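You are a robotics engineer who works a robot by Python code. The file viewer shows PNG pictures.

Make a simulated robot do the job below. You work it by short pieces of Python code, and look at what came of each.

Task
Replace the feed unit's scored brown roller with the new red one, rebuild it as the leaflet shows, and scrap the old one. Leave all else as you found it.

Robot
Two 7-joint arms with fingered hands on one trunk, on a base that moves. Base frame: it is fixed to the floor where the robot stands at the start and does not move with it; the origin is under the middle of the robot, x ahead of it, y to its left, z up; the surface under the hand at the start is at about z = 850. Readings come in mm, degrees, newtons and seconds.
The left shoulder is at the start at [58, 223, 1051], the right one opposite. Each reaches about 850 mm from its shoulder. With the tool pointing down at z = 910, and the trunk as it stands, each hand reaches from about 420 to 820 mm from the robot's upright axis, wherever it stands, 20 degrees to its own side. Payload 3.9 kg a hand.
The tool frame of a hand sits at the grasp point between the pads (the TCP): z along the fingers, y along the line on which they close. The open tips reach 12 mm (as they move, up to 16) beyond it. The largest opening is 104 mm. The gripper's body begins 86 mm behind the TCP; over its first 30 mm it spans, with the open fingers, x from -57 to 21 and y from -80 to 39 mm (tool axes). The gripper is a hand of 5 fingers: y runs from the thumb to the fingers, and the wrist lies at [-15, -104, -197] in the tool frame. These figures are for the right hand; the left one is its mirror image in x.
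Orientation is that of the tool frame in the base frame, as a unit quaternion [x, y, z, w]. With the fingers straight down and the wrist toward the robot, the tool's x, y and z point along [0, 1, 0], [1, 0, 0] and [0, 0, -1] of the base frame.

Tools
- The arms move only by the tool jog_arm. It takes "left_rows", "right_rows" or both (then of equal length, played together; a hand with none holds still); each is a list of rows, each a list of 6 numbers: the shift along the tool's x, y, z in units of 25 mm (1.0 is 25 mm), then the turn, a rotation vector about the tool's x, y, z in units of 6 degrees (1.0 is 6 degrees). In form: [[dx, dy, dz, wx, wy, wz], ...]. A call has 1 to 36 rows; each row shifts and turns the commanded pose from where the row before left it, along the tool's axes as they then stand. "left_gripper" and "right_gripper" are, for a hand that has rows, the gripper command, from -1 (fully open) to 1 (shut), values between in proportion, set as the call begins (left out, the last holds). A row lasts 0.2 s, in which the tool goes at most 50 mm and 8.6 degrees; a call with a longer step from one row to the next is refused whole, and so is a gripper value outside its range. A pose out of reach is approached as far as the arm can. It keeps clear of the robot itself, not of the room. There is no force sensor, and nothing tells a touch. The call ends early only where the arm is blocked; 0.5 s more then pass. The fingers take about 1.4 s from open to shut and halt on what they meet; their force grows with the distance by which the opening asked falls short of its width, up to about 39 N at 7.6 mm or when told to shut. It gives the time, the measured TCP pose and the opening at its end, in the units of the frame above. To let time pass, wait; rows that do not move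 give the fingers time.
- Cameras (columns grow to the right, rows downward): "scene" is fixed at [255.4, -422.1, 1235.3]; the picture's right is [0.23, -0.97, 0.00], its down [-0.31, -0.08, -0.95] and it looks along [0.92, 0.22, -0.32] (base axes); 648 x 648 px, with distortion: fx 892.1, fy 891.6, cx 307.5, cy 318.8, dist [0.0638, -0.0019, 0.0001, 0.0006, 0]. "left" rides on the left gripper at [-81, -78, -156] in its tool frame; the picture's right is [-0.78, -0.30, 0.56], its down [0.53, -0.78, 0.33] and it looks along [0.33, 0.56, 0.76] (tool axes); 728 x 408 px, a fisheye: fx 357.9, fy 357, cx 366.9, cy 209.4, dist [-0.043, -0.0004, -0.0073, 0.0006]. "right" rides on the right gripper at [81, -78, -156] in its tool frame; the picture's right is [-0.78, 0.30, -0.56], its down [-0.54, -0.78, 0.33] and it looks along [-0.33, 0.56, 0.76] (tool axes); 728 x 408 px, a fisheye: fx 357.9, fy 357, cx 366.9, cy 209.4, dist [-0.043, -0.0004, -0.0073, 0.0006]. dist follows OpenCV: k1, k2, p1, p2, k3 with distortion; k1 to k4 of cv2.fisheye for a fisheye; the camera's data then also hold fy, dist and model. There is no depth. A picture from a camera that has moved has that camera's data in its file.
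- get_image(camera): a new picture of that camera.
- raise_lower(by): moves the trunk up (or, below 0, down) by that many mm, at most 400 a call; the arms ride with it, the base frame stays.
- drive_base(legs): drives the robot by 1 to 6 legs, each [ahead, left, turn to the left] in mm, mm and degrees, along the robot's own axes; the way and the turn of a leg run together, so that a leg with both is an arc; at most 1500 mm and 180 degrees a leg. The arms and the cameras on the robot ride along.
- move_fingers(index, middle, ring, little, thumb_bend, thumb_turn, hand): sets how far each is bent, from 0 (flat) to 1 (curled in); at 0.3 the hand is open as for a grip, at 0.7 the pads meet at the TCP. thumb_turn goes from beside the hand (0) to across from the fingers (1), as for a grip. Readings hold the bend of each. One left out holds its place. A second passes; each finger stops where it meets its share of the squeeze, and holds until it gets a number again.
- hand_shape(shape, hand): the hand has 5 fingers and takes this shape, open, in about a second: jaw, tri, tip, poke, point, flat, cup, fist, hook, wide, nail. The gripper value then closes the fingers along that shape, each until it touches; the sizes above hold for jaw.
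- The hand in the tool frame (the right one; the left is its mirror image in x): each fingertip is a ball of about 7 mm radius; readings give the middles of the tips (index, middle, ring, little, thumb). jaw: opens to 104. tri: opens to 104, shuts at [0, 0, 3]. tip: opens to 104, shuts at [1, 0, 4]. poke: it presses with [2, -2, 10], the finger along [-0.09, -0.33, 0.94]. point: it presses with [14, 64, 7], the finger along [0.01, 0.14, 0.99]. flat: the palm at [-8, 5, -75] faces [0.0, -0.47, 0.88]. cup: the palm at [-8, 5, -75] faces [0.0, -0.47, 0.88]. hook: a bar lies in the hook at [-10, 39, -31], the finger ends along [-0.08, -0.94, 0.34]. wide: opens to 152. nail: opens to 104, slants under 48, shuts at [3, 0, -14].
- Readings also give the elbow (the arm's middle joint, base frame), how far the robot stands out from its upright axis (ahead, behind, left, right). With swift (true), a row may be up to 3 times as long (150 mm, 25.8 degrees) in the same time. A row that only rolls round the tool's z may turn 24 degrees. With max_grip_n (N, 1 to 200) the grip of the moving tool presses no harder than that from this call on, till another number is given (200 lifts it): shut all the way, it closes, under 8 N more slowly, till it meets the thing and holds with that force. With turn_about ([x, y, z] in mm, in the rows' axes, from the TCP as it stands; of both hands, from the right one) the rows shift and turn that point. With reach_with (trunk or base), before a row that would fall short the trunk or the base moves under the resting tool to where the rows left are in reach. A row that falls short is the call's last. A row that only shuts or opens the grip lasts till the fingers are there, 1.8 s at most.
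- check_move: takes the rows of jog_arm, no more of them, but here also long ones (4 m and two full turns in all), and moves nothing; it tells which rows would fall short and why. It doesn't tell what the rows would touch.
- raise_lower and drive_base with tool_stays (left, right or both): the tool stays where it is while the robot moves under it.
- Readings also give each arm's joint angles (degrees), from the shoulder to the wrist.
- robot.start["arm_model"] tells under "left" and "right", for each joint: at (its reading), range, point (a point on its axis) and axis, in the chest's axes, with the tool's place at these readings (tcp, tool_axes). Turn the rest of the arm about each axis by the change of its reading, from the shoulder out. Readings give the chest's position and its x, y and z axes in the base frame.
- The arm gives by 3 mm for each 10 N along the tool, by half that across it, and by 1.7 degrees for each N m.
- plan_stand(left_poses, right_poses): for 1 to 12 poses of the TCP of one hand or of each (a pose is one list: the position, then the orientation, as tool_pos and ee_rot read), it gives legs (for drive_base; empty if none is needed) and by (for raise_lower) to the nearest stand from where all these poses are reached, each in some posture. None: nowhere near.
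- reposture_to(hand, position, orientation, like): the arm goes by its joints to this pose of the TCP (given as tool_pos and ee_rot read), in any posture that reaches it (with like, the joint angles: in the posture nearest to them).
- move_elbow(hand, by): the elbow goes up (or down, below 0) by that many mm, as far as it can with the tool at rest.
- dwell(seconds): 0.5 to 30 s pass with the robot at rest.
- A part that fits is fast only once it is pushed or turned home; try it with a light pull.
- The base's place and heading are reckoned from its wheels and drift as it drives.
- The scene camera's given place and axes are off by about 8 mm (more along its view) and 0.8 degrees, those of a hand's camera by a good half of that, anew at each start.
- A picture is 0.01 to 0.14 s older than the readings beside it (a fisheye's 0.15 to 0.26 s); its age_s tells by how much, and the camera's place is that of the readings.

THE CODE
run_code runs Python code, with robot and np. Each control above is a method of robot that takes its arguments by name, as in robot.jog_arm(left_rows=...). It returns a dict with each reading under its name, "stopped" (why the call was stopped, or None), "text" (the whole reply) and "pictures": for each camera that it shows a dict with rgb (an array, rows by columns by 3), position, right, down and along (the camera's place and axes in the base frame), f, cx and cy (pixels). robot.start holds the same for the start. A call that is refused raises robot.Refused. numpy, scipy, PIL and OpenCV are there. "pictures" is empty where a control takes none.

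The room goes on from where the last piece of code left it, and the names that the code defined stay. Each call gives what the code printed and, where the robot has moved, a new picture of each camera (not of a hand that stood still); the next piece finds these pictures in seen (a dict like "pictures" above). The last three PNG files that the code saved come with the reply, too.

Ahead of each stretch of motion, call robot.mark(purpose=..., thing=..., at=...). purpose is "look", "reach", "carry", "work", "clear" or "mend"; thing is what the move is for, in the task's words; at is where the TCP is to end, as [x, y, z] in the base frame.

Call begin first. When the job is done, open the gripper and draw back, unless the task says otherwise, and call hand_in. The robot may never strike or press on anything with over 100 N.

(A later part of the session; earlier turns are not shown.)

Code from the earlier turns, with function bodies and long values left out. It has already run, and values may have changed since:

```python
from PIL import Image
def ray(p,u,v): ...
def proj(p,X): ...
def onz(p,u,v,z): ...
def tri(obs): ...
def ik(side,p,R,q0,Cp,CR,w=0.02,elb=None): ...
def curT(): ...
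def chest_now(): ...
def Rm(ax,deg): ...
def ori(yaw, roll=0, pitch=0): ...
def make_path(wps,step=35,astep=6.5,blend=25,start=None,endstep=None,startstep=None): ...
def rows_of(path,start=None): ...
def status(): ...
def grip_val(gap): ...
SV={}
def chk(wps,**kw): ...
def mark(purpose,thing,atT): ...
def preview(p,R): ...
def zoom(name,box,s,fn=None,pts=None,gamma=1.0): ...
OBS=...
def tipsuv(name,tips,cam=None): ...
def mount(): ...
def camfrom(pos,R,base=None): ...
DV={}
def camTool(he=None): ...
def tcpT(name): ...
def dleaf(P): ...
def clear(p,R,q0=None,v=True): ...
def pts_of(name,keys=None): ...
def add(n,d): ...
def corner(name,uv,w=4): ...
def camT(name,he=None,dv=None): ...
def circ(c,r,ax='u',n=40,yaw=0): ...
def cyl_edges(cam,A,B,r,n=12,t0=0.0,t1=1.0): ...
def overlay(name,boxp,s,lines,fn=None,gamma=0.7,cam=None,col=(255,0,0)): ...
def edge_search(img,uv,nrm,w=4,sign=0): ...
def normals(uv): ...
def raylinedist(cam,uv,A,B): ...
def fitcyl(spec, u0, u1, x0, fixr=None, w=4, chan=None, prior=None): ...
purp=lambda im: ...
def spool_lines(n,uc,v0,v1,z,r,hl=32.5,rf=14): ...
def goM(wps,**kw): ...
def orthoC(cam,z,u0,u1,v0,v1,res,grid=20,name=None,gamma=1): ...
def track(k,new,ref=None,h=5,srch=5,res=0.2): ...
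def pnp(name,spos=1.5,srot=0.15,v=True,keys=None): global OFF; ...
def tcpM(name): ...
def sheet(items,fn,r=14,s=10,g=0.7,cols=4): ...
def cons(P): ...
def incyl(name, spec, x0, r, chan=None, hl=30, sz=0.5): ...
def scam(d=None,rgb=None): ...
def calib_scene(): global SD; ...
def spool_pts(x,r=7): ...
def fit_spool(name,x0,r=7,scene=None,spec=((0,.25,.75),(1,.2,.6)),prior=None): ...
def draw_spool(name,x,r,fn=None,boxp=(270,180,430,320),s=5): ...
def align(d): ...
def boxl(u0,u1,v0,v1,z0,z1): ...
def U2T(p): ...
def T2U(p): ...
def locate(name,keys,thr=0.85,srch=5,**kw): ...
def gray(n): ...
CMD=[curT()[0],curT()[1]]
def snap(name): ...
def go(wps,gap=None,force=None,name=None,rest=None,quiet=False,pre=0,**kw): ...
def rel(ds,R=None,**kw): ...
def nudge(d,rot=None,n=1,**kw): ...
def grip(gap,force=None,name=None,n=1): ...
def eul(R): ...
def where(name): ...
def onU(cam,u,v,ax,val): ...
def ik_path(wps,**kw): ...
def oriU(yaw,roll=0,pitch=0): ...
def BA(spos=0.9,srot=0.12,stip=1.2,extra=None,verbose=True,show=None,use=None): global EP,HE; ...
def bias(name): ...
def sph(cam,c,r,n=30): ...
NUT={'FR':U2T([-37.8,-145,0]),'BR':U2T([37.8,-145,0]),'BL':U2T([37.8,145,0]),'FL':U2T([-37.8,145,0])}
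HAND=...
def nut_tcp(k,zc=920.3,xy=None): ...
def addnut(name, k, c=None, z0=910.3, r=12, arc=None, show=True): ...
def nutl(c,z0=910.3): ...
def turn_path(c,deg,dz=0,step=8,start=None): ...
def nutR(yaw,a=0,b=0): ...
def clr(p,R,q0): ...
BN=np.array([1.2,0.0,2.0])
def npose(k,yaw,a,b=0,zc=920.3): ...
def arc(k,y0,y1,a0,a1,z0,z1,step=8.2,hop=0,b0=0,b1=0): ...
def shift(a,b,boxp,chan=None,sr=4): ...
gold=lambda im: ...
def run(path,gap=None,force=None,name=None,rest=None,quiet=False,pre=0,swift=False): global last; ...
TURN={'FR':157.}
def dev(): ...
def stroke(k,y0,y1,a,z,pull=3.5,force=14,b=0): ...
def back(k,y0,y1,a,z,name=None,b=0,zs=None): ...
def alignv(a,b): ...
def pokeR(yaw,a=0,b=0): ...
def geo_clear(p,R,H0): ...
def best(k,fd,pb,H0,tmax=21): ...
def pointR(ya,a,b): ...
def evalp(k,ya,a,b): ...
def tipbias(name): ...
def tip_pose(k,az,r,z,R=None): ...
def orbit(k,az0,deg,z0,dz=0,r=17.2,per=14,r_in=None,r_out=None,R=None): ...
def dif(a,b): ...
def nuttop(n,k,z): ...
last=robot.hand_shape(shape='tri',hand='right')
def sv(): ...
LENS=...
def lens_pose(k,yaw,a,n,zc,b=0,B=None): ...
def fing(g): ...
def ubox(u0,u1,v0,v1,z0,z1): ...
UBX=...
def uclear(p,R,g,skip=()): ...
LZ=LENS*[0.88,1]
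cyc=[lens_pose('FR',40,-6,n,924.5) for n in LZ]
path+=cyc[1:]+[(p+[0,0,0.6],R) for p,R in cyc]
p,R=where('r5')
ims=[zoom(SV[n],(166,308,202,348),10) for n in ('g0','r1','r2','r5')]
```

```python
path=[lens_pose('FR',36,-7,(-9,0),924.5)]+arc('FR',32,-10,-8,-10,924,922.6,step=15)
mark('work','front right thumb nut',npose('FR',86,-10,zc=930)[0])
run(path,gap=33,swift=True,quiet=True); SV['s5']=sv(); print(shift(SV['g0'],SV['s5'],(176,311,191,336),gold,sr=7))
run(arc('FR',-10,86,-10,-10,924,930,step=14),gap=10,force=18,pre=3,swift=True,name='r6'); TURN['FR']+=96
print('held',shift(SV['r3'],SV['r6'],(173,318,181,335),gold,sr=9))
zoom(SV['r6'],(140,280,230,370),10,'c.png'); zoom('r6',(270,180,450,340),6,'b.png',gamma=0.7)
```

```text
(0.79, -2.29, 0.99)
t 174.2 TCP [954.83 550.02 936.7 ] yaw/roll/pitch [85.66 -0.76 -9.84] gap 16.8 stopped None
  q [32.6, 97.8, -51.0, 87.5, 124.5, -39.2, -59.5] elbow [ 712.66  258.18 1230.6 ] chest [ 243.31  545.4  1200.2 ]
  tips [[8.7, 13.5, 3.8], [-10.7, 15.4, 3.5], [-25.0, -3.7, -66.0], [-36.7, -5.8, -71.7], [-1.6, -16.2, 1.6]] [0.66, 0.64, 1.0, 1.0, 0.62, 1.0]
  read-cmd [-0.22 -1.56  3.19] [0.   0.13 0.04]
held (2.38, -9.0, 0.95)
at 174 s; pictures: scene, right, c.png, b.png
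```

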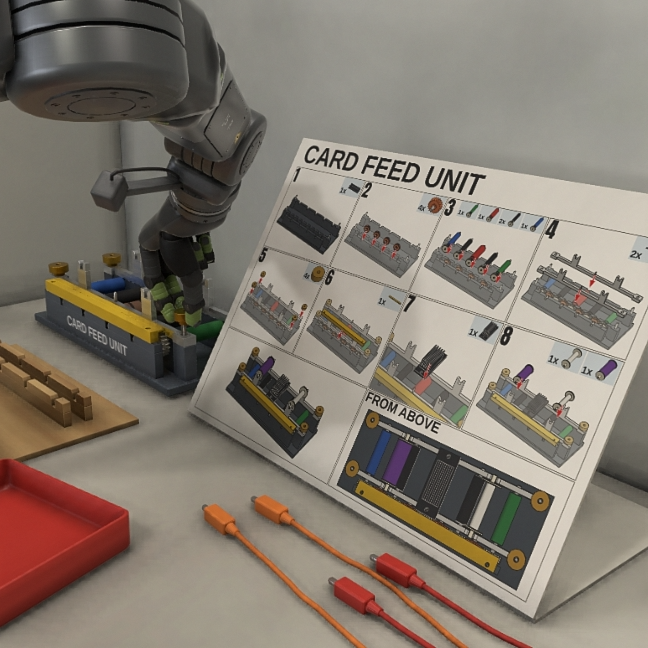

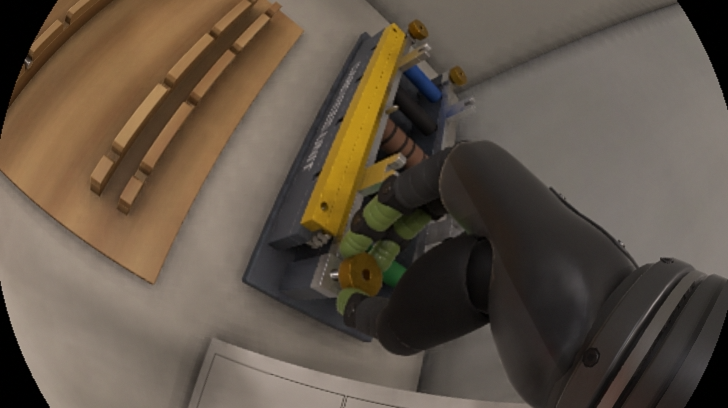

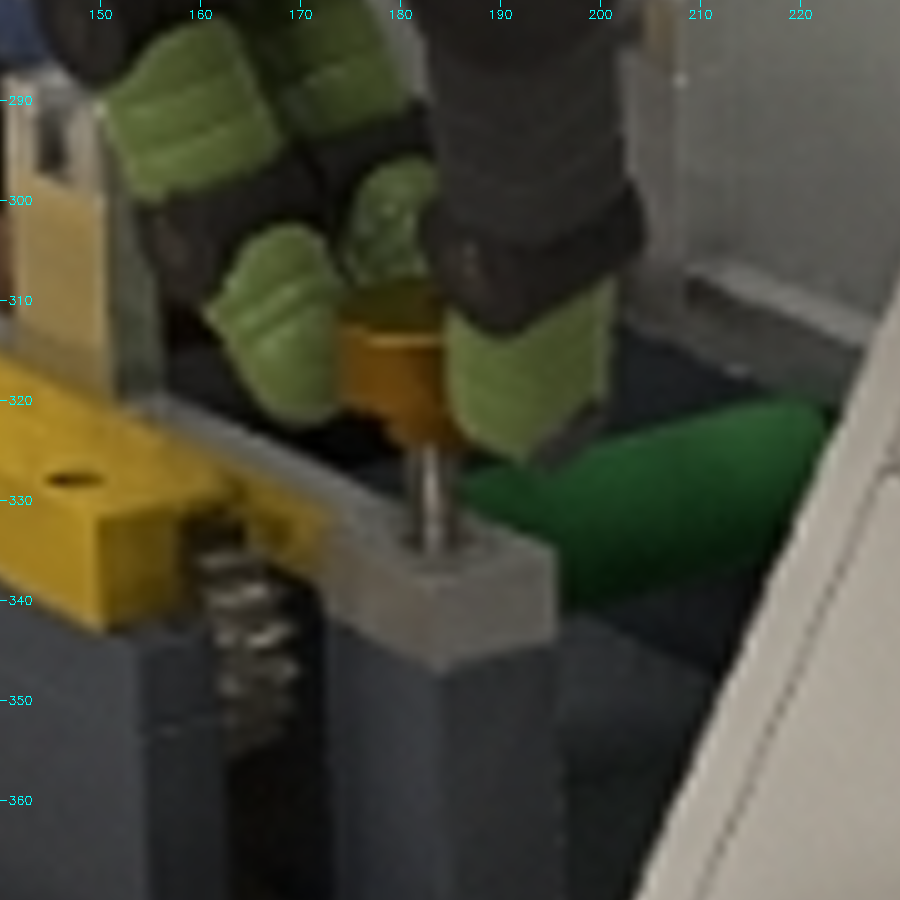

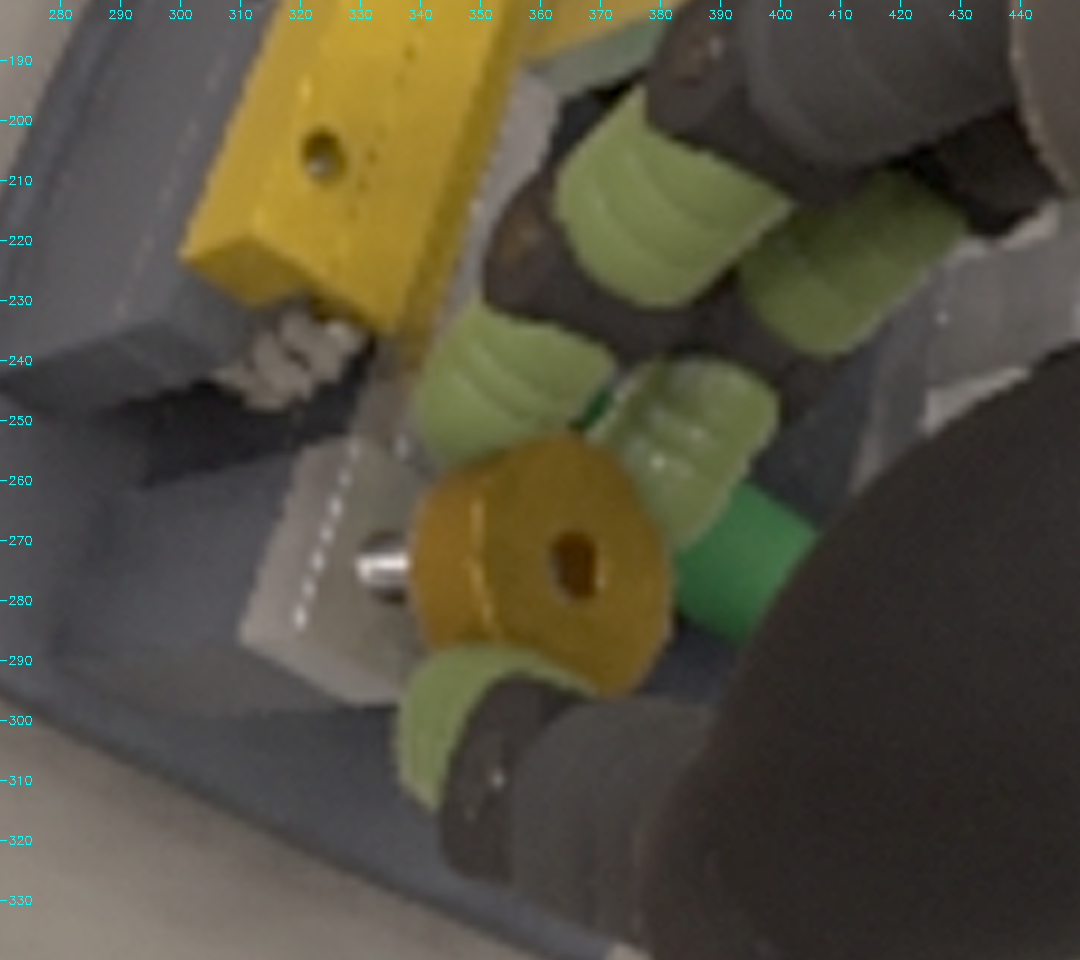

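```python
sc_=scam() if callable(scam) else scam
for px in ((205,508),(232,528),(252,498),(282,517),(138,421),(128,512),(190,412)): print(px,onz(sc_,*px,852).round(0))
PARK={'FR':np.array([838,462,0.]),'BR':np.array([785,462,0.])}
def ppose(c,yaw,a,zc,b=0,B=None):
    R=nutR(yaw,a,b); return np.array([c[0],c[1],zc])-R@[0,0.6,5.6]-(BN if B is None else B),R
pH,RH=ppose(PARK['FR'],50,-10,860+16)
path=make_path([(CMD[0]+[0,0,26],None),(np.array([900,520,955.]),nutR(68,-10)),(pH+[0,0,30],RH),(pH,RH)],start=CMD,step=35,blend=22,startstep=6)
ik_path(path); print([p.round(0) for p,R in path])
Image.fromarray(orthoC(camT('r6'),850,700,960,380,640,0.3,gamma=0.7)).save('a.png')
```

```text
(205, 508) [826. 329. 852.]
(232, 528) [825. 291. 852.]
(252, 498) [865. 317. 852.]
(282, 517) [865. 278. 852.]
(138, 421) [870. 506. 852.]
(128, 512) [776. 364. 852.]
(190, 412) [921. 490. 852.]
9 rows; leaflet 43 wall 108 ikerr 0.0 end q [-16. 127. -54. 124. 139.  28. -29.] elbow [ 707.  342. 1371.]
[array([955., 552., 942.]), array([953., 550., 957.]), array([938., 542., 958.]), array([920., 531., 957.]), array([901., 520., 953.]), array([880., 502., 941.]), array([859., 483., 926.]), array([840., 466., 911.]), array([836., 462., 892.]), array([836., 462., 880.])]
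at 174 s; pictures: a.png
```

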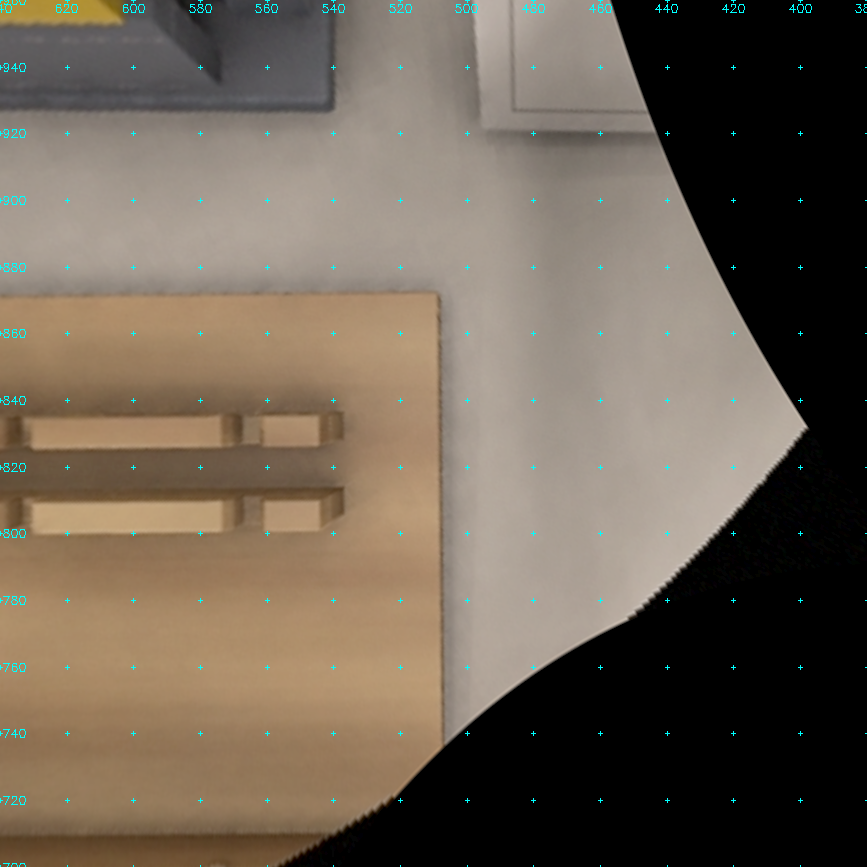

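```python
for ya in (-10,10,30):
    pH,RH=ppose(PARK['FR'],ya,-10,860+16)
    path=make_path([(CMD[0]+[0,0,26],None),(np.array([905,535,958.]),nutR((86+ya)/2+10,-10)),(pH+[0,0,30],RH),(pH,RH)],start=CMD,step=35,astep=8,blend=22,startstep=6)
    ik_path(path)
    print(robot.check_move(right_rows=rows_of(path,start=CMD))['text'][:300])
```

```text
18 rows; leaflet 43 wall 108 ikerr 0.0 end q [ 29. 100. -62. 127.  40. -77. 109.] elbow [ 705.  248. 1240.]
every row is in reach
right fingertips at the last pose, as now bent (base frame): [[966.0, -104.0, 876.0], [954.0, -118.0, 880.0], [938.0, -107.0, 951.0], [929.0, -113.0, 958.0], [938.0, -90.0, 880.0]]
15 rows; leaflet 43 wall 108 ikerr 0.0 end q [ 36. 106. -74. 129.  31. -60.  97.] elbow [ 685.  230. 1262.]
every row is in reach
right fingertips at the last pose, as now bent (base frame): [[966.0, -99.0, 876.0], [959.0, -116.0, 879.0], [941.0, -111.0, 951.0], [935.0, -120.0, 958.0], [935.0, -95.0, 880.0]]
12 rows; leaflet 43 wall 108 ikerr 0.0 end q [-37. 139. -44. 128. 158.  40. -12.] elbow [ 722.  445. 1379.]
every row is in reach
right fingertips at the last pose, as now bent (base frame): [[964.0, -94.0, 876.0], [964.0, -112.0, 880.0], [945.0, -113.0, 951.0], [942.0, -124.0, 958.0], [934.0, -100.0, 880.0]]
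at 174 s; pictures: scene
```

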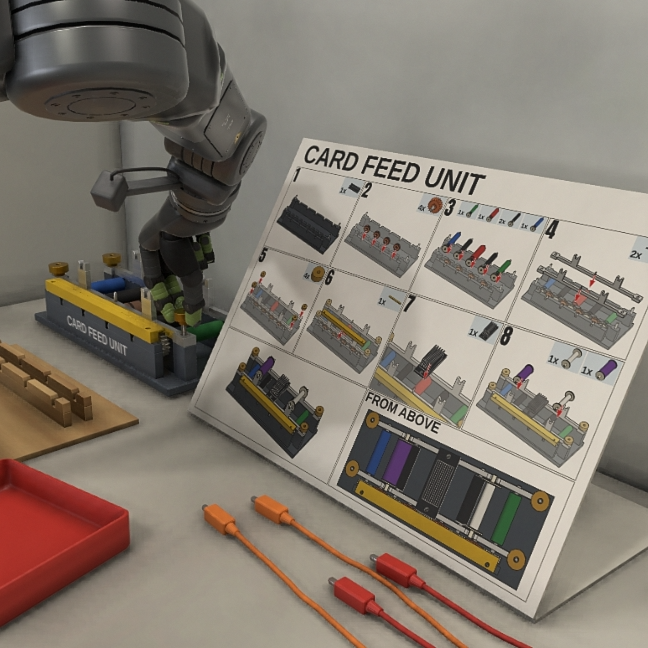

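```python
pH,RH=ppose(PARK['FR'],0,-10,860+12)
path=make_path([(CMD[0]+[0,0,26],None),(np.array([905,535,958.]),nutR(55,-10)),(pH+[0,0,30],RH),(pH,RH)],start=CMD,step=35,astep=8,blend=22,startstep=6)
w=ik_path(path); assert w[0]>25
mark('carry','front right thumb nut',pH-[0,0,12])
run(path,name='r7')
uv=proj(sc_,[*PARK['FR'][:2],865])[0]; print(uv); x,y=int(uv[0]),int(uv[1])
zoom(SV['r7'],(x-45,y-50,x+45,y+40),10,'c.png'); zoom('r7',(290,200,430,330),7,'b.png',gamma=0.7)
```

```text
17 rows; leaflet 43 wall 108 ikerr 0.0 end q [ 33. 103. -68. 128.  35. -69. 104.] elbow [ 697.  240. 1250.]
t 177.8 TCP [835.81 461.26 878.5 ] yaw/roll/pitch [ -0.13 -10.     0.18] gap 16.8 stopped None
  q [29.0, 104.7, -65.6, 128.4, 35.0, -66.9, 104.5] elbow [ 696.66  247.02 1260.6 ] chest [ 242.81  545.42 1199.8 ]
  tips [[8.7, 13.5, 3.8], [-9.6, 15.4, 3.7], [-25.0, -3.7, -66.0], [-36.7, -5.8, -71.7], [-0.4, -16.1, 1.8]] [0.66, 0.65, 1.0, 1.0, 0.62, 1.0]
  read-cmd [-0.4  -1.71  2.99] [-0.    0.16  0.32]
[131.52 433.5 ]
at 178 s; pictures: scene, right, c.png, b.png
```

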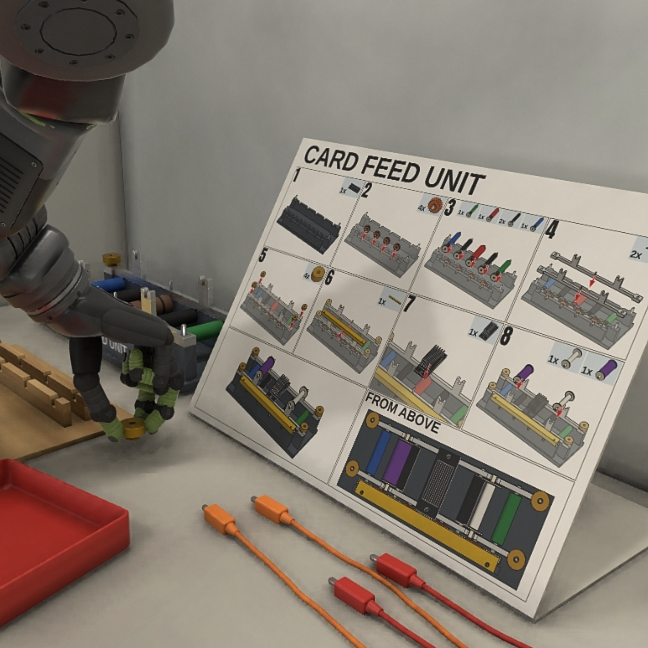

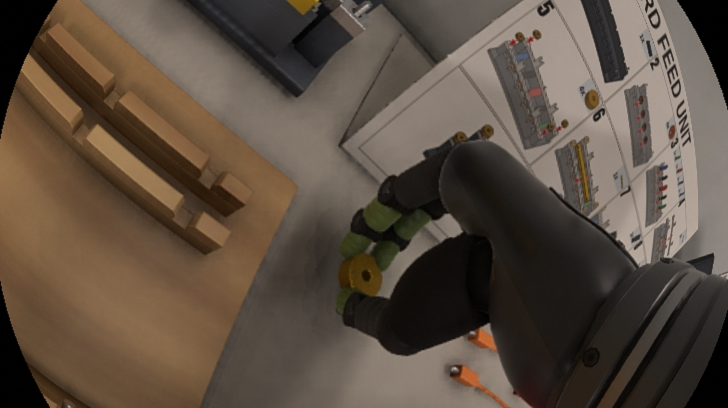

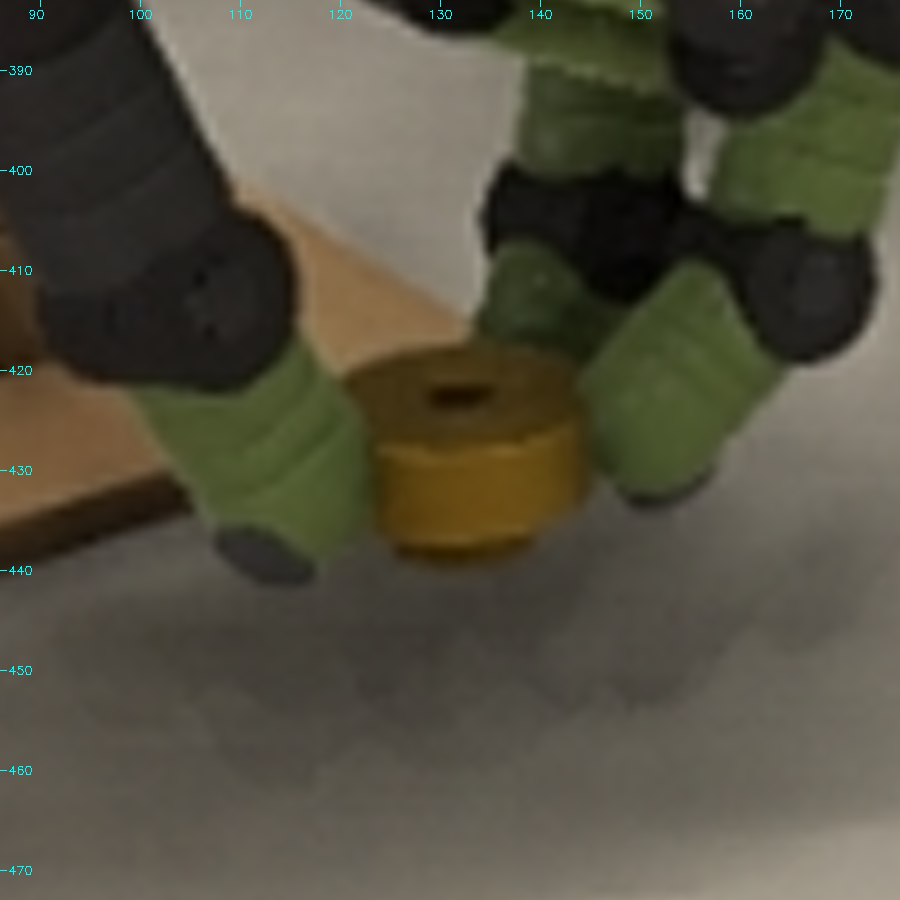

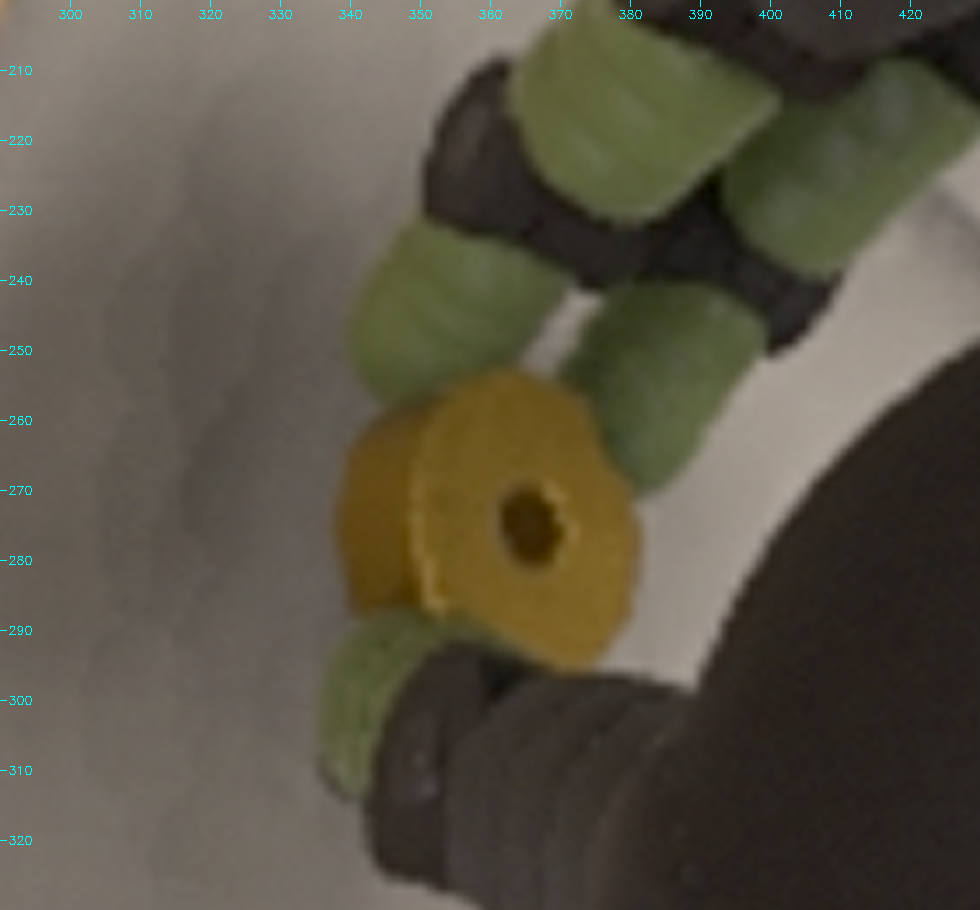

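```python
locate('r7',['baseFR','rackBR','gholeR','gFR','gBR']); p,R=where('r7')
X,res=tri([(camT('r7'),365.7,275.0),(sc_,132.3,422.6)]); print(X,res,'in tool',R.T@(X-p))
print('with scene ray at same xy',[ (z,onz(sc_,132.3,422.6,z).round(1),onz(camT('r7'),365.7,275,z).round(1)) for z in (875,877,879)])
a=overlay(SV['r7'],(110,405,160,450),16,nutl(X,X[2]-14.6)+[circ([X[0],X[1],X[2]-14.6],7,'z')],cam=sc_,gamma=0.8)
b=overlay('r7',(325,240,395,310),720/70,nutl(X,X[2]-14.6))
Image.fromarray(np.hstack([a[:719],b[:719]])).save('a.png')
```

```text
{'baseFR': 0.91, 'rackBR': 0}
r7 dv [ 3.35  0.66  3.25  0.   -0.07  0.01] TCP(model) [839.37 461.94 881.85] off [3.56 0.68 3.35] {'baseFR': (0.0, -0.0)}
r7 true [839.37 461.94 881.85] [ -0.12 -10.     0.11] true-cmd [ 3.16 -1.03  6.33] [0.   0.09 0.33]
[839.09 457.37 879.37] [array([-3.5,  3.3]), array([ 2.1, -2. ])] in tool [-4.07 -0.27  3.24]
with scene ray at same xy [(875, array([840. , 463.1, 875. ]), array([844.5, 452.4, 875. ])), (877, array([837.9, 459.4, 877. ]), array([843.4, 454. , 877. ])), (879, array([835.8, 455.7, 879. ]), array([842.2, 455.5, 879. ]))]
at 178 s; pictures: a.png
```

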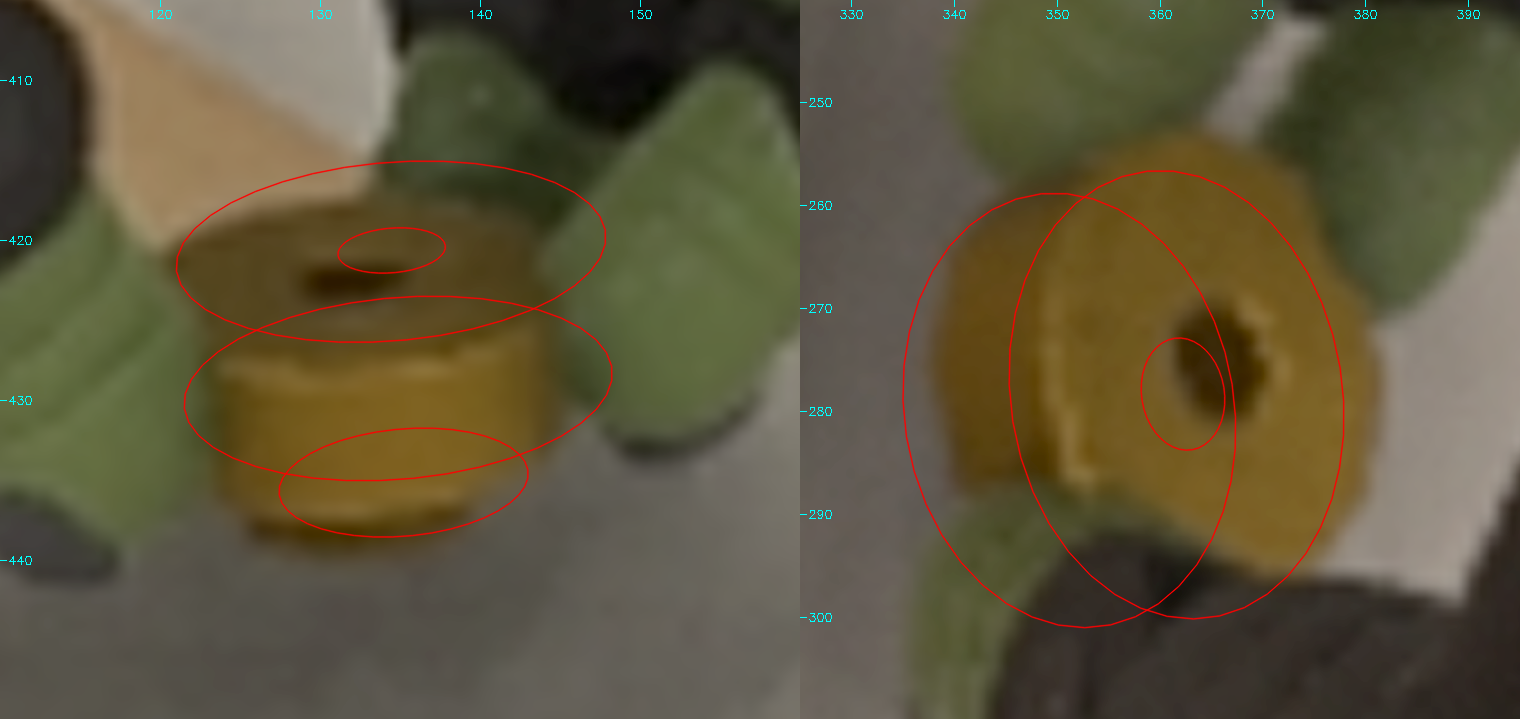

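```python
OBS['baseFR'].pop('r7',None); DV.pop('r7',None)
p,R=where('r7')
def nut_in_hand(name,uv):
    p,R=tcpM(name); cam=camT(name); c0=p+R@[0,0,5.6]
    d=ray(cam,*uv); t=((c0-cam['position'])[:2]@d[:2])/(d[:2]@d[:2]); X=cam['position']+t*d
    print('top centre',X.round(1),'rel to pad centre',(X-c0).round(1),'tool',(R.T@(X-p)).round(1)); return X
X=nut_in_hand('r7',(365.7,275.0))
X2,res=tri([(camT('r7'),365.7,275.0),(sc_,132.3,422.6)]); print(X2,res)
for n,uv in (('r2',(363.5,273)),('r3',(361,273)),('r4',(360.5,272)),('r6',(365.8,274.3))): nut_in_hand(n,uv)
```

```text
r7 true [835.81 461.26 878.5 ] [ -0.13 -10.     0.18] true-cmd [-0.4  -1.71  2.99] [-0.    0.16  0.32]
top centre [835.1 459.8 881.9] rel to pad centre [-0.7 -0.5  9. ] tool [-2.1 -0.7 -3.1]
[836.86 457.12 878.35] [array([-0.3,  0.3]), array([ 0.2, -0.2])]
top centre [957.  552.5 927.8] rel to pad centre [0.3 0.1 7.5] tool [-1.1  0.3 -1.9]
top centre [956.6 552.1 929.1] rel to pad centre [-0.3  0.5  5.7] tool [-0.6  0.5 -0. ]
top centre [954.8 551.5 929.4] rel to pad centre [-0.6  1.   5.4] tool [-0.3  0.9  0.1]
top centre [956.1 549.5 940.3] rel to pad centre [ 0.3 -0.4  9.1] tool [-1.9 -0.4 -3.3]
at 178 s; pictures: none, as the robot has not moved
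```

```python
rel([[0,0,-14.3]],step=9,endstep=2.5,quiet=True)
mark('clear','front right thumb nut',CMD[0]+[0,0,40])
SV['r8a']=sv()
grip(36,name='r8',n=3)
a=zoom(SV['r8a'],(95,410,175,470),9); b=zoom(SV['r8'],(95,410,175,470),9)
Image.fromarray(np.hstack([a,b])).save('a.png'); zoom('r8',(290,200,430,330),7,'b.png',gamma=0.7)
```

```text
t 181.0 TCP [837.21 460.65 863.7 ] yaw/roll/pitch [-0.22 -9.96  0.04] gap 36.9 stopped None
  q [28.2, 102.9, -66.7, 127.1, 32.6, -66.7, 106.0] elbow [ 702.29  253.99 1251.2 ] chest [ 244.17  546.97 1199.4 ]
  tips [[9.4, 28.0, 5.3], [-9.5, 24.4, 3.5], [-24.7, -6.8, -55.3], [-35.2, -8.1, -62.2], [-0.2, -25.5, 3.0]] [0.53, 0.57, 0.95, 0.96, 0.56, 1.0]
  read-cmd [ 1.   -2.32  2.49] [ 0.04 -0.    0.23]
at 181 s; pictures: scene, right, a.png, b.png
```

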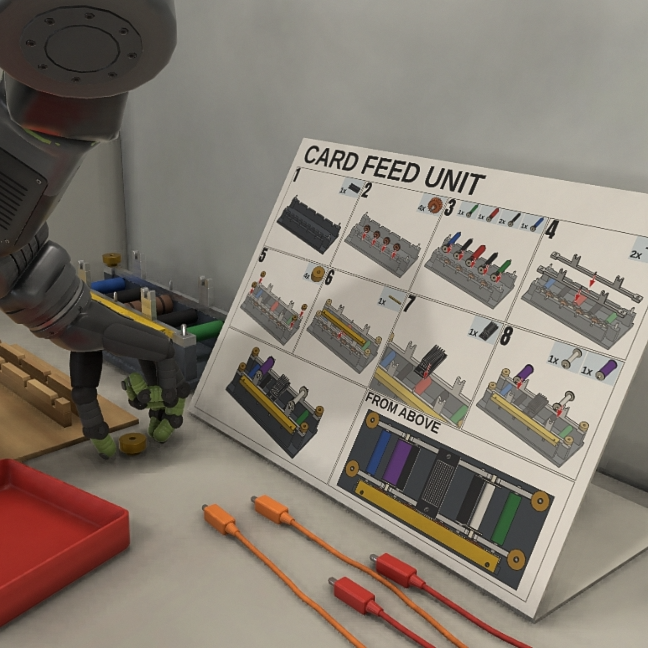

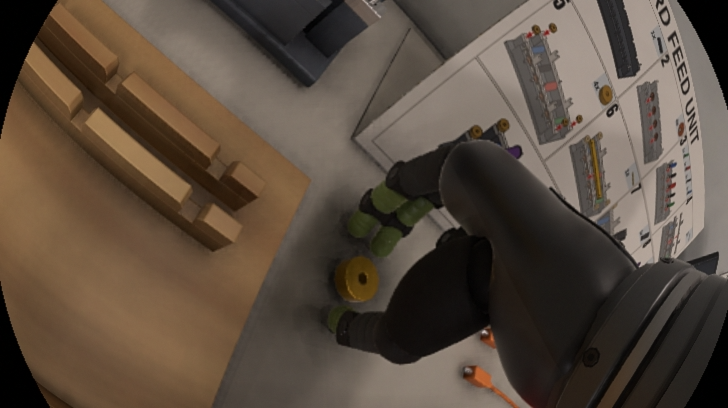

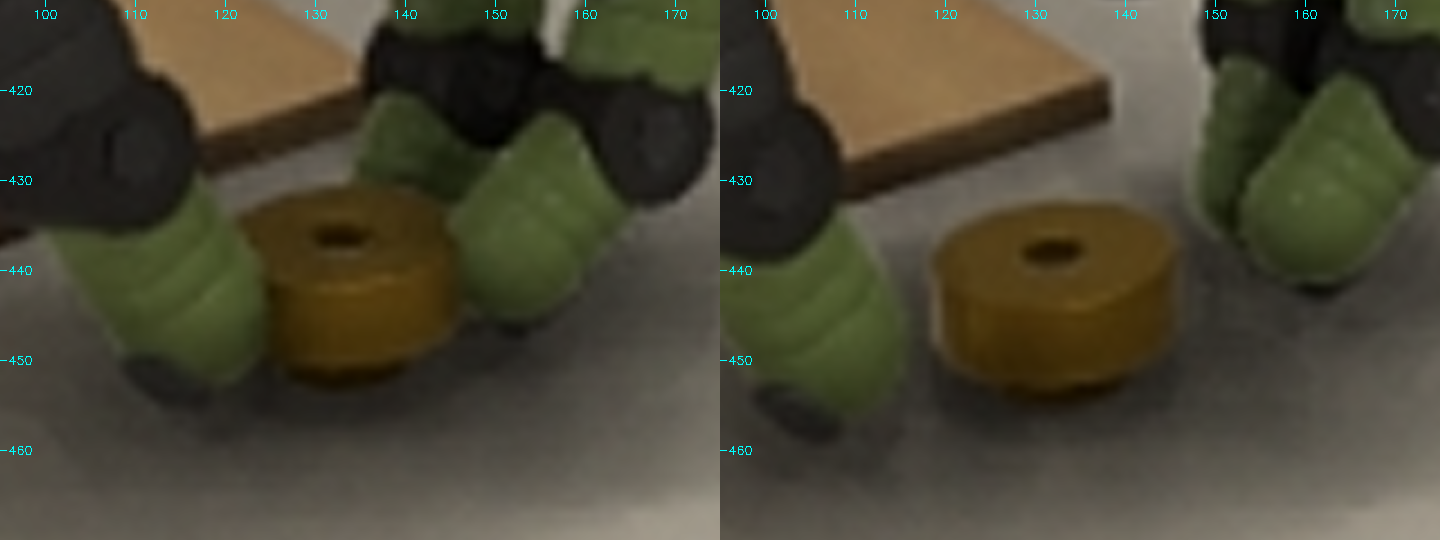

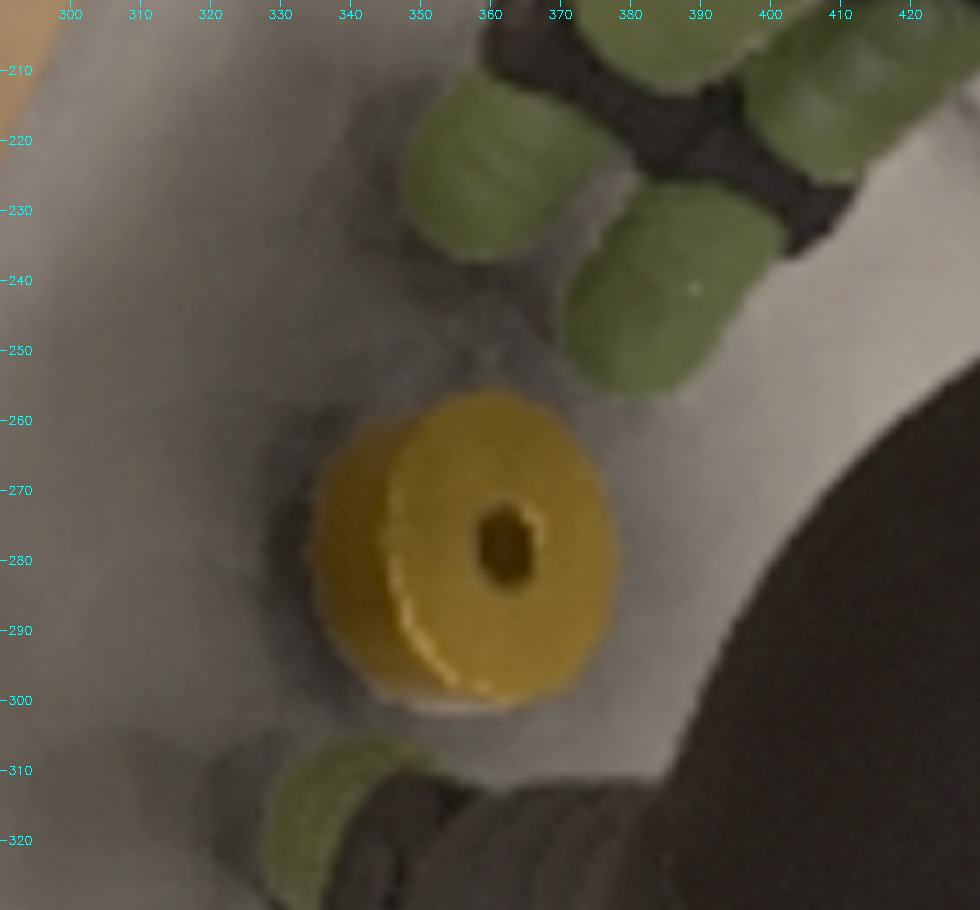

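```python
PK={'FR':(CMD[0].copy(),CMD[1].copy(),'r8')}
for k in ('FL','BL'):
  for a,b in ((0,0),(5,0),(-5,0),(0,8),(0,-8)):
    q=np.array(last['right_joint angles']); out=[]
    for ya in range(-15,126,15):
        p,R=npose(k,ya,a,b,921.5); q,e,d1,d2=clr(p,R,q); u_=uclear(p+BN,R,33,('nut'+k,))
        out.append('%d:%s w%d u%d'%(ya,'X' if e>1 else '',d2,u_[0]))
    print(k,a,b,' | '.join(out),q.round(0))
```

```text
FL 0 0 -15: w-8 u9 | 0: w9 u11 | 15: w32 u7 | 30: w59 u3 | 45: w66 u0 | 60: w61 u0 | 75: w58 u0 | 90: w57 u2 | 105: w56 u3 | 120:X w54 u5 [ 81.  29. -53.   7.  94. -83. -92.]
FL 5 0 -15: w5 u8 | 0: w23 u10 | 15: w46 u7 | 30: w71 u3 | 45: w70 u0 | 60: w63 u0 | 75: w60 u0 | 90: w57 u2 | 105:X w55 u3 | 120:X w38 u5 [ 81.  29. -53.   7.  94. -85. -89.]
FL -5 0 -15: w-21 u9 | 0: w-4 u10 | 15: w18 u7 | 30: w47 u3 | 45: w62 u0 | 60: w58 u0 | 75: w57 u0 | 90: w57 u2 | 105: w58 u3 | 120:X w61 u5 [ 81.  29. -53.   7.  95. -80. -94.]
FL 0 8 -15: w-1 u7 | 0: w9 u9 | 15: w26 u7 | 30: w47 u5 | 45: w60 u3 | 60: w54 u2 | 75: w51 u3 | 90: w49 u5 | 105:X w49 u6 | 120:X w50 u7 [ 83.  26. -53.   7.  85. -82. -88.]
FL 0 -8 -15: w-13 u8 | 0: w9 u9 | 15: w37 u6 | 30: w69 u1 | 45: w72 u-2 | 60: w68 u-4 | 75: w67 u-3 | 90: w66 u0 | 105: w65 u0 | 120:X w40 u3 [ 80.  31. -53.   7. 103. -83. -95.]
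BL 0 0 -15:X w-7 u9 | 0: w9 u11 | 15: w32 u9 | 30: w36 u8 | 45: w32 u7 | 60: w29 u5 | 75:X w30 u3 | 90:X w28 u2 | 105:X w2 u2 | 120:X w-21 u5 [ 81.  31. -48.   7.  89. -79. -95.]
BL 5 0 -15: w6 u8 | 0: w24 u10 | 15: w32 u9 | 30: w33 u8 | 45: w26 u7 | 60:X w22 u5 | 75:X w21 u3 | 90:X w11 u2 | 105:X w-14 u2 | 120:X w-36 u5 [ 82.  31. -49.   7.  90. -82. -92.]
BL -5 0 -15:X w-20 u9 | 0: w-3 u10 | 15: w19 u8 | 30: w38 u8 | 45: w37 u7 | 60: w35 u5 | 75:X w36 u3 | 90:X w40 u2 | 105:X w19 u2 | 120:X w-6 u5 [ 81.  31. -46.   7.  88. -77. -97.]
BL 0 8 -15:X w-1 u7 | 0:X w10 u9 | 15:X w26 u7 | 30: w27 u6 | 45:X w23 u7 | 60:X w22 u7 | 75:X w26 u6 | 90:X w28 u6 | 105:X w9 u6 | 120:X w-7 u7 [ 83.  29. -49.   7.  81. -79. -92.]
BL 0 -8 -15: w-13 u8 | 0: w9 u9 | 15: w38 u8 | 30: w43 u6 | 45: w39 u5 | 60: w34 u3 | 75: w33 u0 | 90:X w29 u0 | 105:X w-4 u0 | 120:X w-34 u2 [ 80.  34. -49.   7.  99. -80. -97.]
at 181 s; pictures: none, as the robot has not moved
```

```python
pF,RF=npose('FL',10,0,4,921.8)
path=make_path([(CMD[0]+[0,0,45],None),(np.array([895,760,965.]),nutR(10,-2,2)),(pF+[0,0,32],RF),(pF+[0,0,14],RF)],start=CMD,step=45,astep=8,blend=25,startstep=8)
w=ik_path(path)
print([uclear(p+BN,R,36)[:2] for p,R in path[-7:]])
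test=path+[(pF,RF)]+arc('FL',10,100,0,0,921.8,921.8,step=8,b0=4,b1=4)
print(len(test),robot.check_move(right_rows=rows_of(test,start=CMD))['text'][:300])
```

```text
15 rows; leaflet 58 wall 19 ikerr 0.0 end q [ 68.  39. -54.  62.  35. -82.  60.] elbow [ 749.  538. 1104.]
[(np.float64(32.1), 'guard'), (np.float64(34.0), 'guard'), (np.float64(29.5), 'postFL'), (np.float64(13.4), 'postFL'), (np.float64(21.9), 'nutFL'), (np.float64(18.8), 'nutFL'), (np.float64(6.4), 'nutFL')]
27 every row is in reach
right fingertips at the last pose, as now bent (base frame): [[1270.0, 170.0, 921.0], [1285.0, 159.0, 922.0], [1288.0, 128.0, 984.0], [1298.0, 123.0, 990.0], [1255.0, 118.0, 926.0]]
at 181 s; pictures: scene
```

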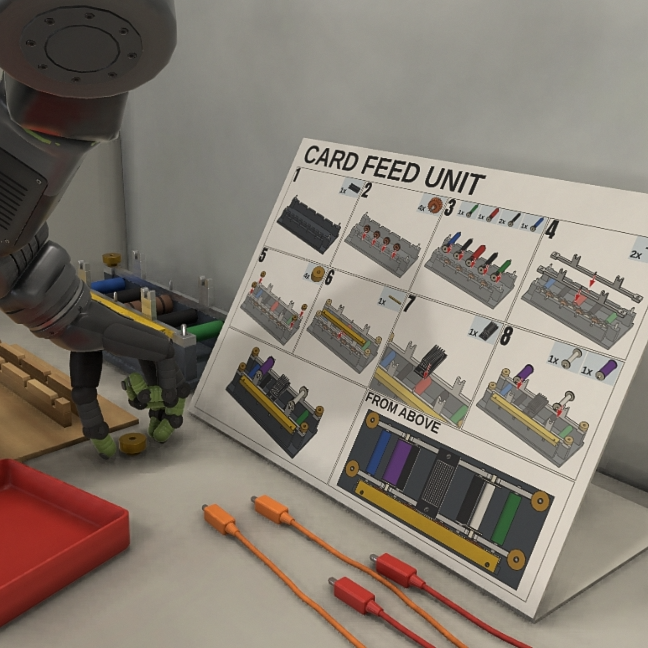

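```python
path=make_path([(CMD[0]+[0,0,45],None),(np.array([895,795,965.]),nutR(12,-2,2)),(pF+[0,0,32],RF),(pF+[0,0,13],RF)],start=CMD,step=45,astep=8,blend=25,startstep=8)
w=ik_path(path); assert w[1]>12 and min(uclear(p+BN,R,36)[0] for p,R in path[-7:])>4
mark('reach','front left thumb nut',pF)
run(path,gap=34,name='f0')
ALLK=['nutFL','nutBL','nutBR','gholeL','gholeR','gBL','gFL','gBR','gFR','pinF','baseFL','baseFR','rackBL','rackBR']
locate('f0',ALLK); p,R=where('f0'); print('pad centre',p+R@[0,0.6,5.6],NUT['FL'])
addnut('f0','FL')
overlay('f0',(270,160,450,340),5,nutl(NUT['FL']),'b.png'); zoom(SV['f0'],(20,220,110,310),10,'c.png')
```

```text
16 rows; leaflet 58 wall 19 ikerr 0.0 end q [ 68.  39. -53.  62.  35. -82.  60.] elbow [ 749.  538. 1104.]
t 185.1 TCP [956.92 839.96 941.5 ] yaw/roll/pitch [ 9.72 -0.52  3.82] gap 32.4 stopped None
  q [65.2, 39.1, -48.3, 64.3, 32.7, -84.0, 58.1] elbow [ 749.25  533.78 1093.2 ] chest [ 243.11  548.31 1199.5 ]
  tips [[8.8, 23.4, 4.1], [-9.5, 24.4, 3.5], [-24.7, -6.8, -55.3], [-35.2, -8.1, -62.2], [-0.4, -25.3, 2.8]] [0.57, 0.57, 0.95, 0.96, 0.58, 1.0]
  read-cmd [-1.22 -2.1   3.07] [ 0.16 -0.13  0.18]
{'nutFL': 0, 'nutBL': 0, 'nutBR': 0.54, 'gholeL': 0, 'gBL': 0, 'gFL': 0, 'pinF': 0.18, 'baseFL': 0.92}
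f0 dv [-3.74 -2.76 -0.25 -0.05  0.06 -0.02] TCP(model) [952.98 837.05 941.22] off [-3.94 -2.91 -0.28] {'baseFL': (-0.0, 0.1)}
f0 true [952.98 837.05 941.22] [ 9.69 -0.56  3.88] true-cmd [-5.15 -5.01  2.79] [ 0.11 -0.06  0.16]
pad centre [953.19 837.09 935.59] [959.54 842.09   0.  ]
f0 FL nut at [956.49 838.49] n 25 mad 0.22
at 185 s; pictures: scene, right, b.png, c.png
```

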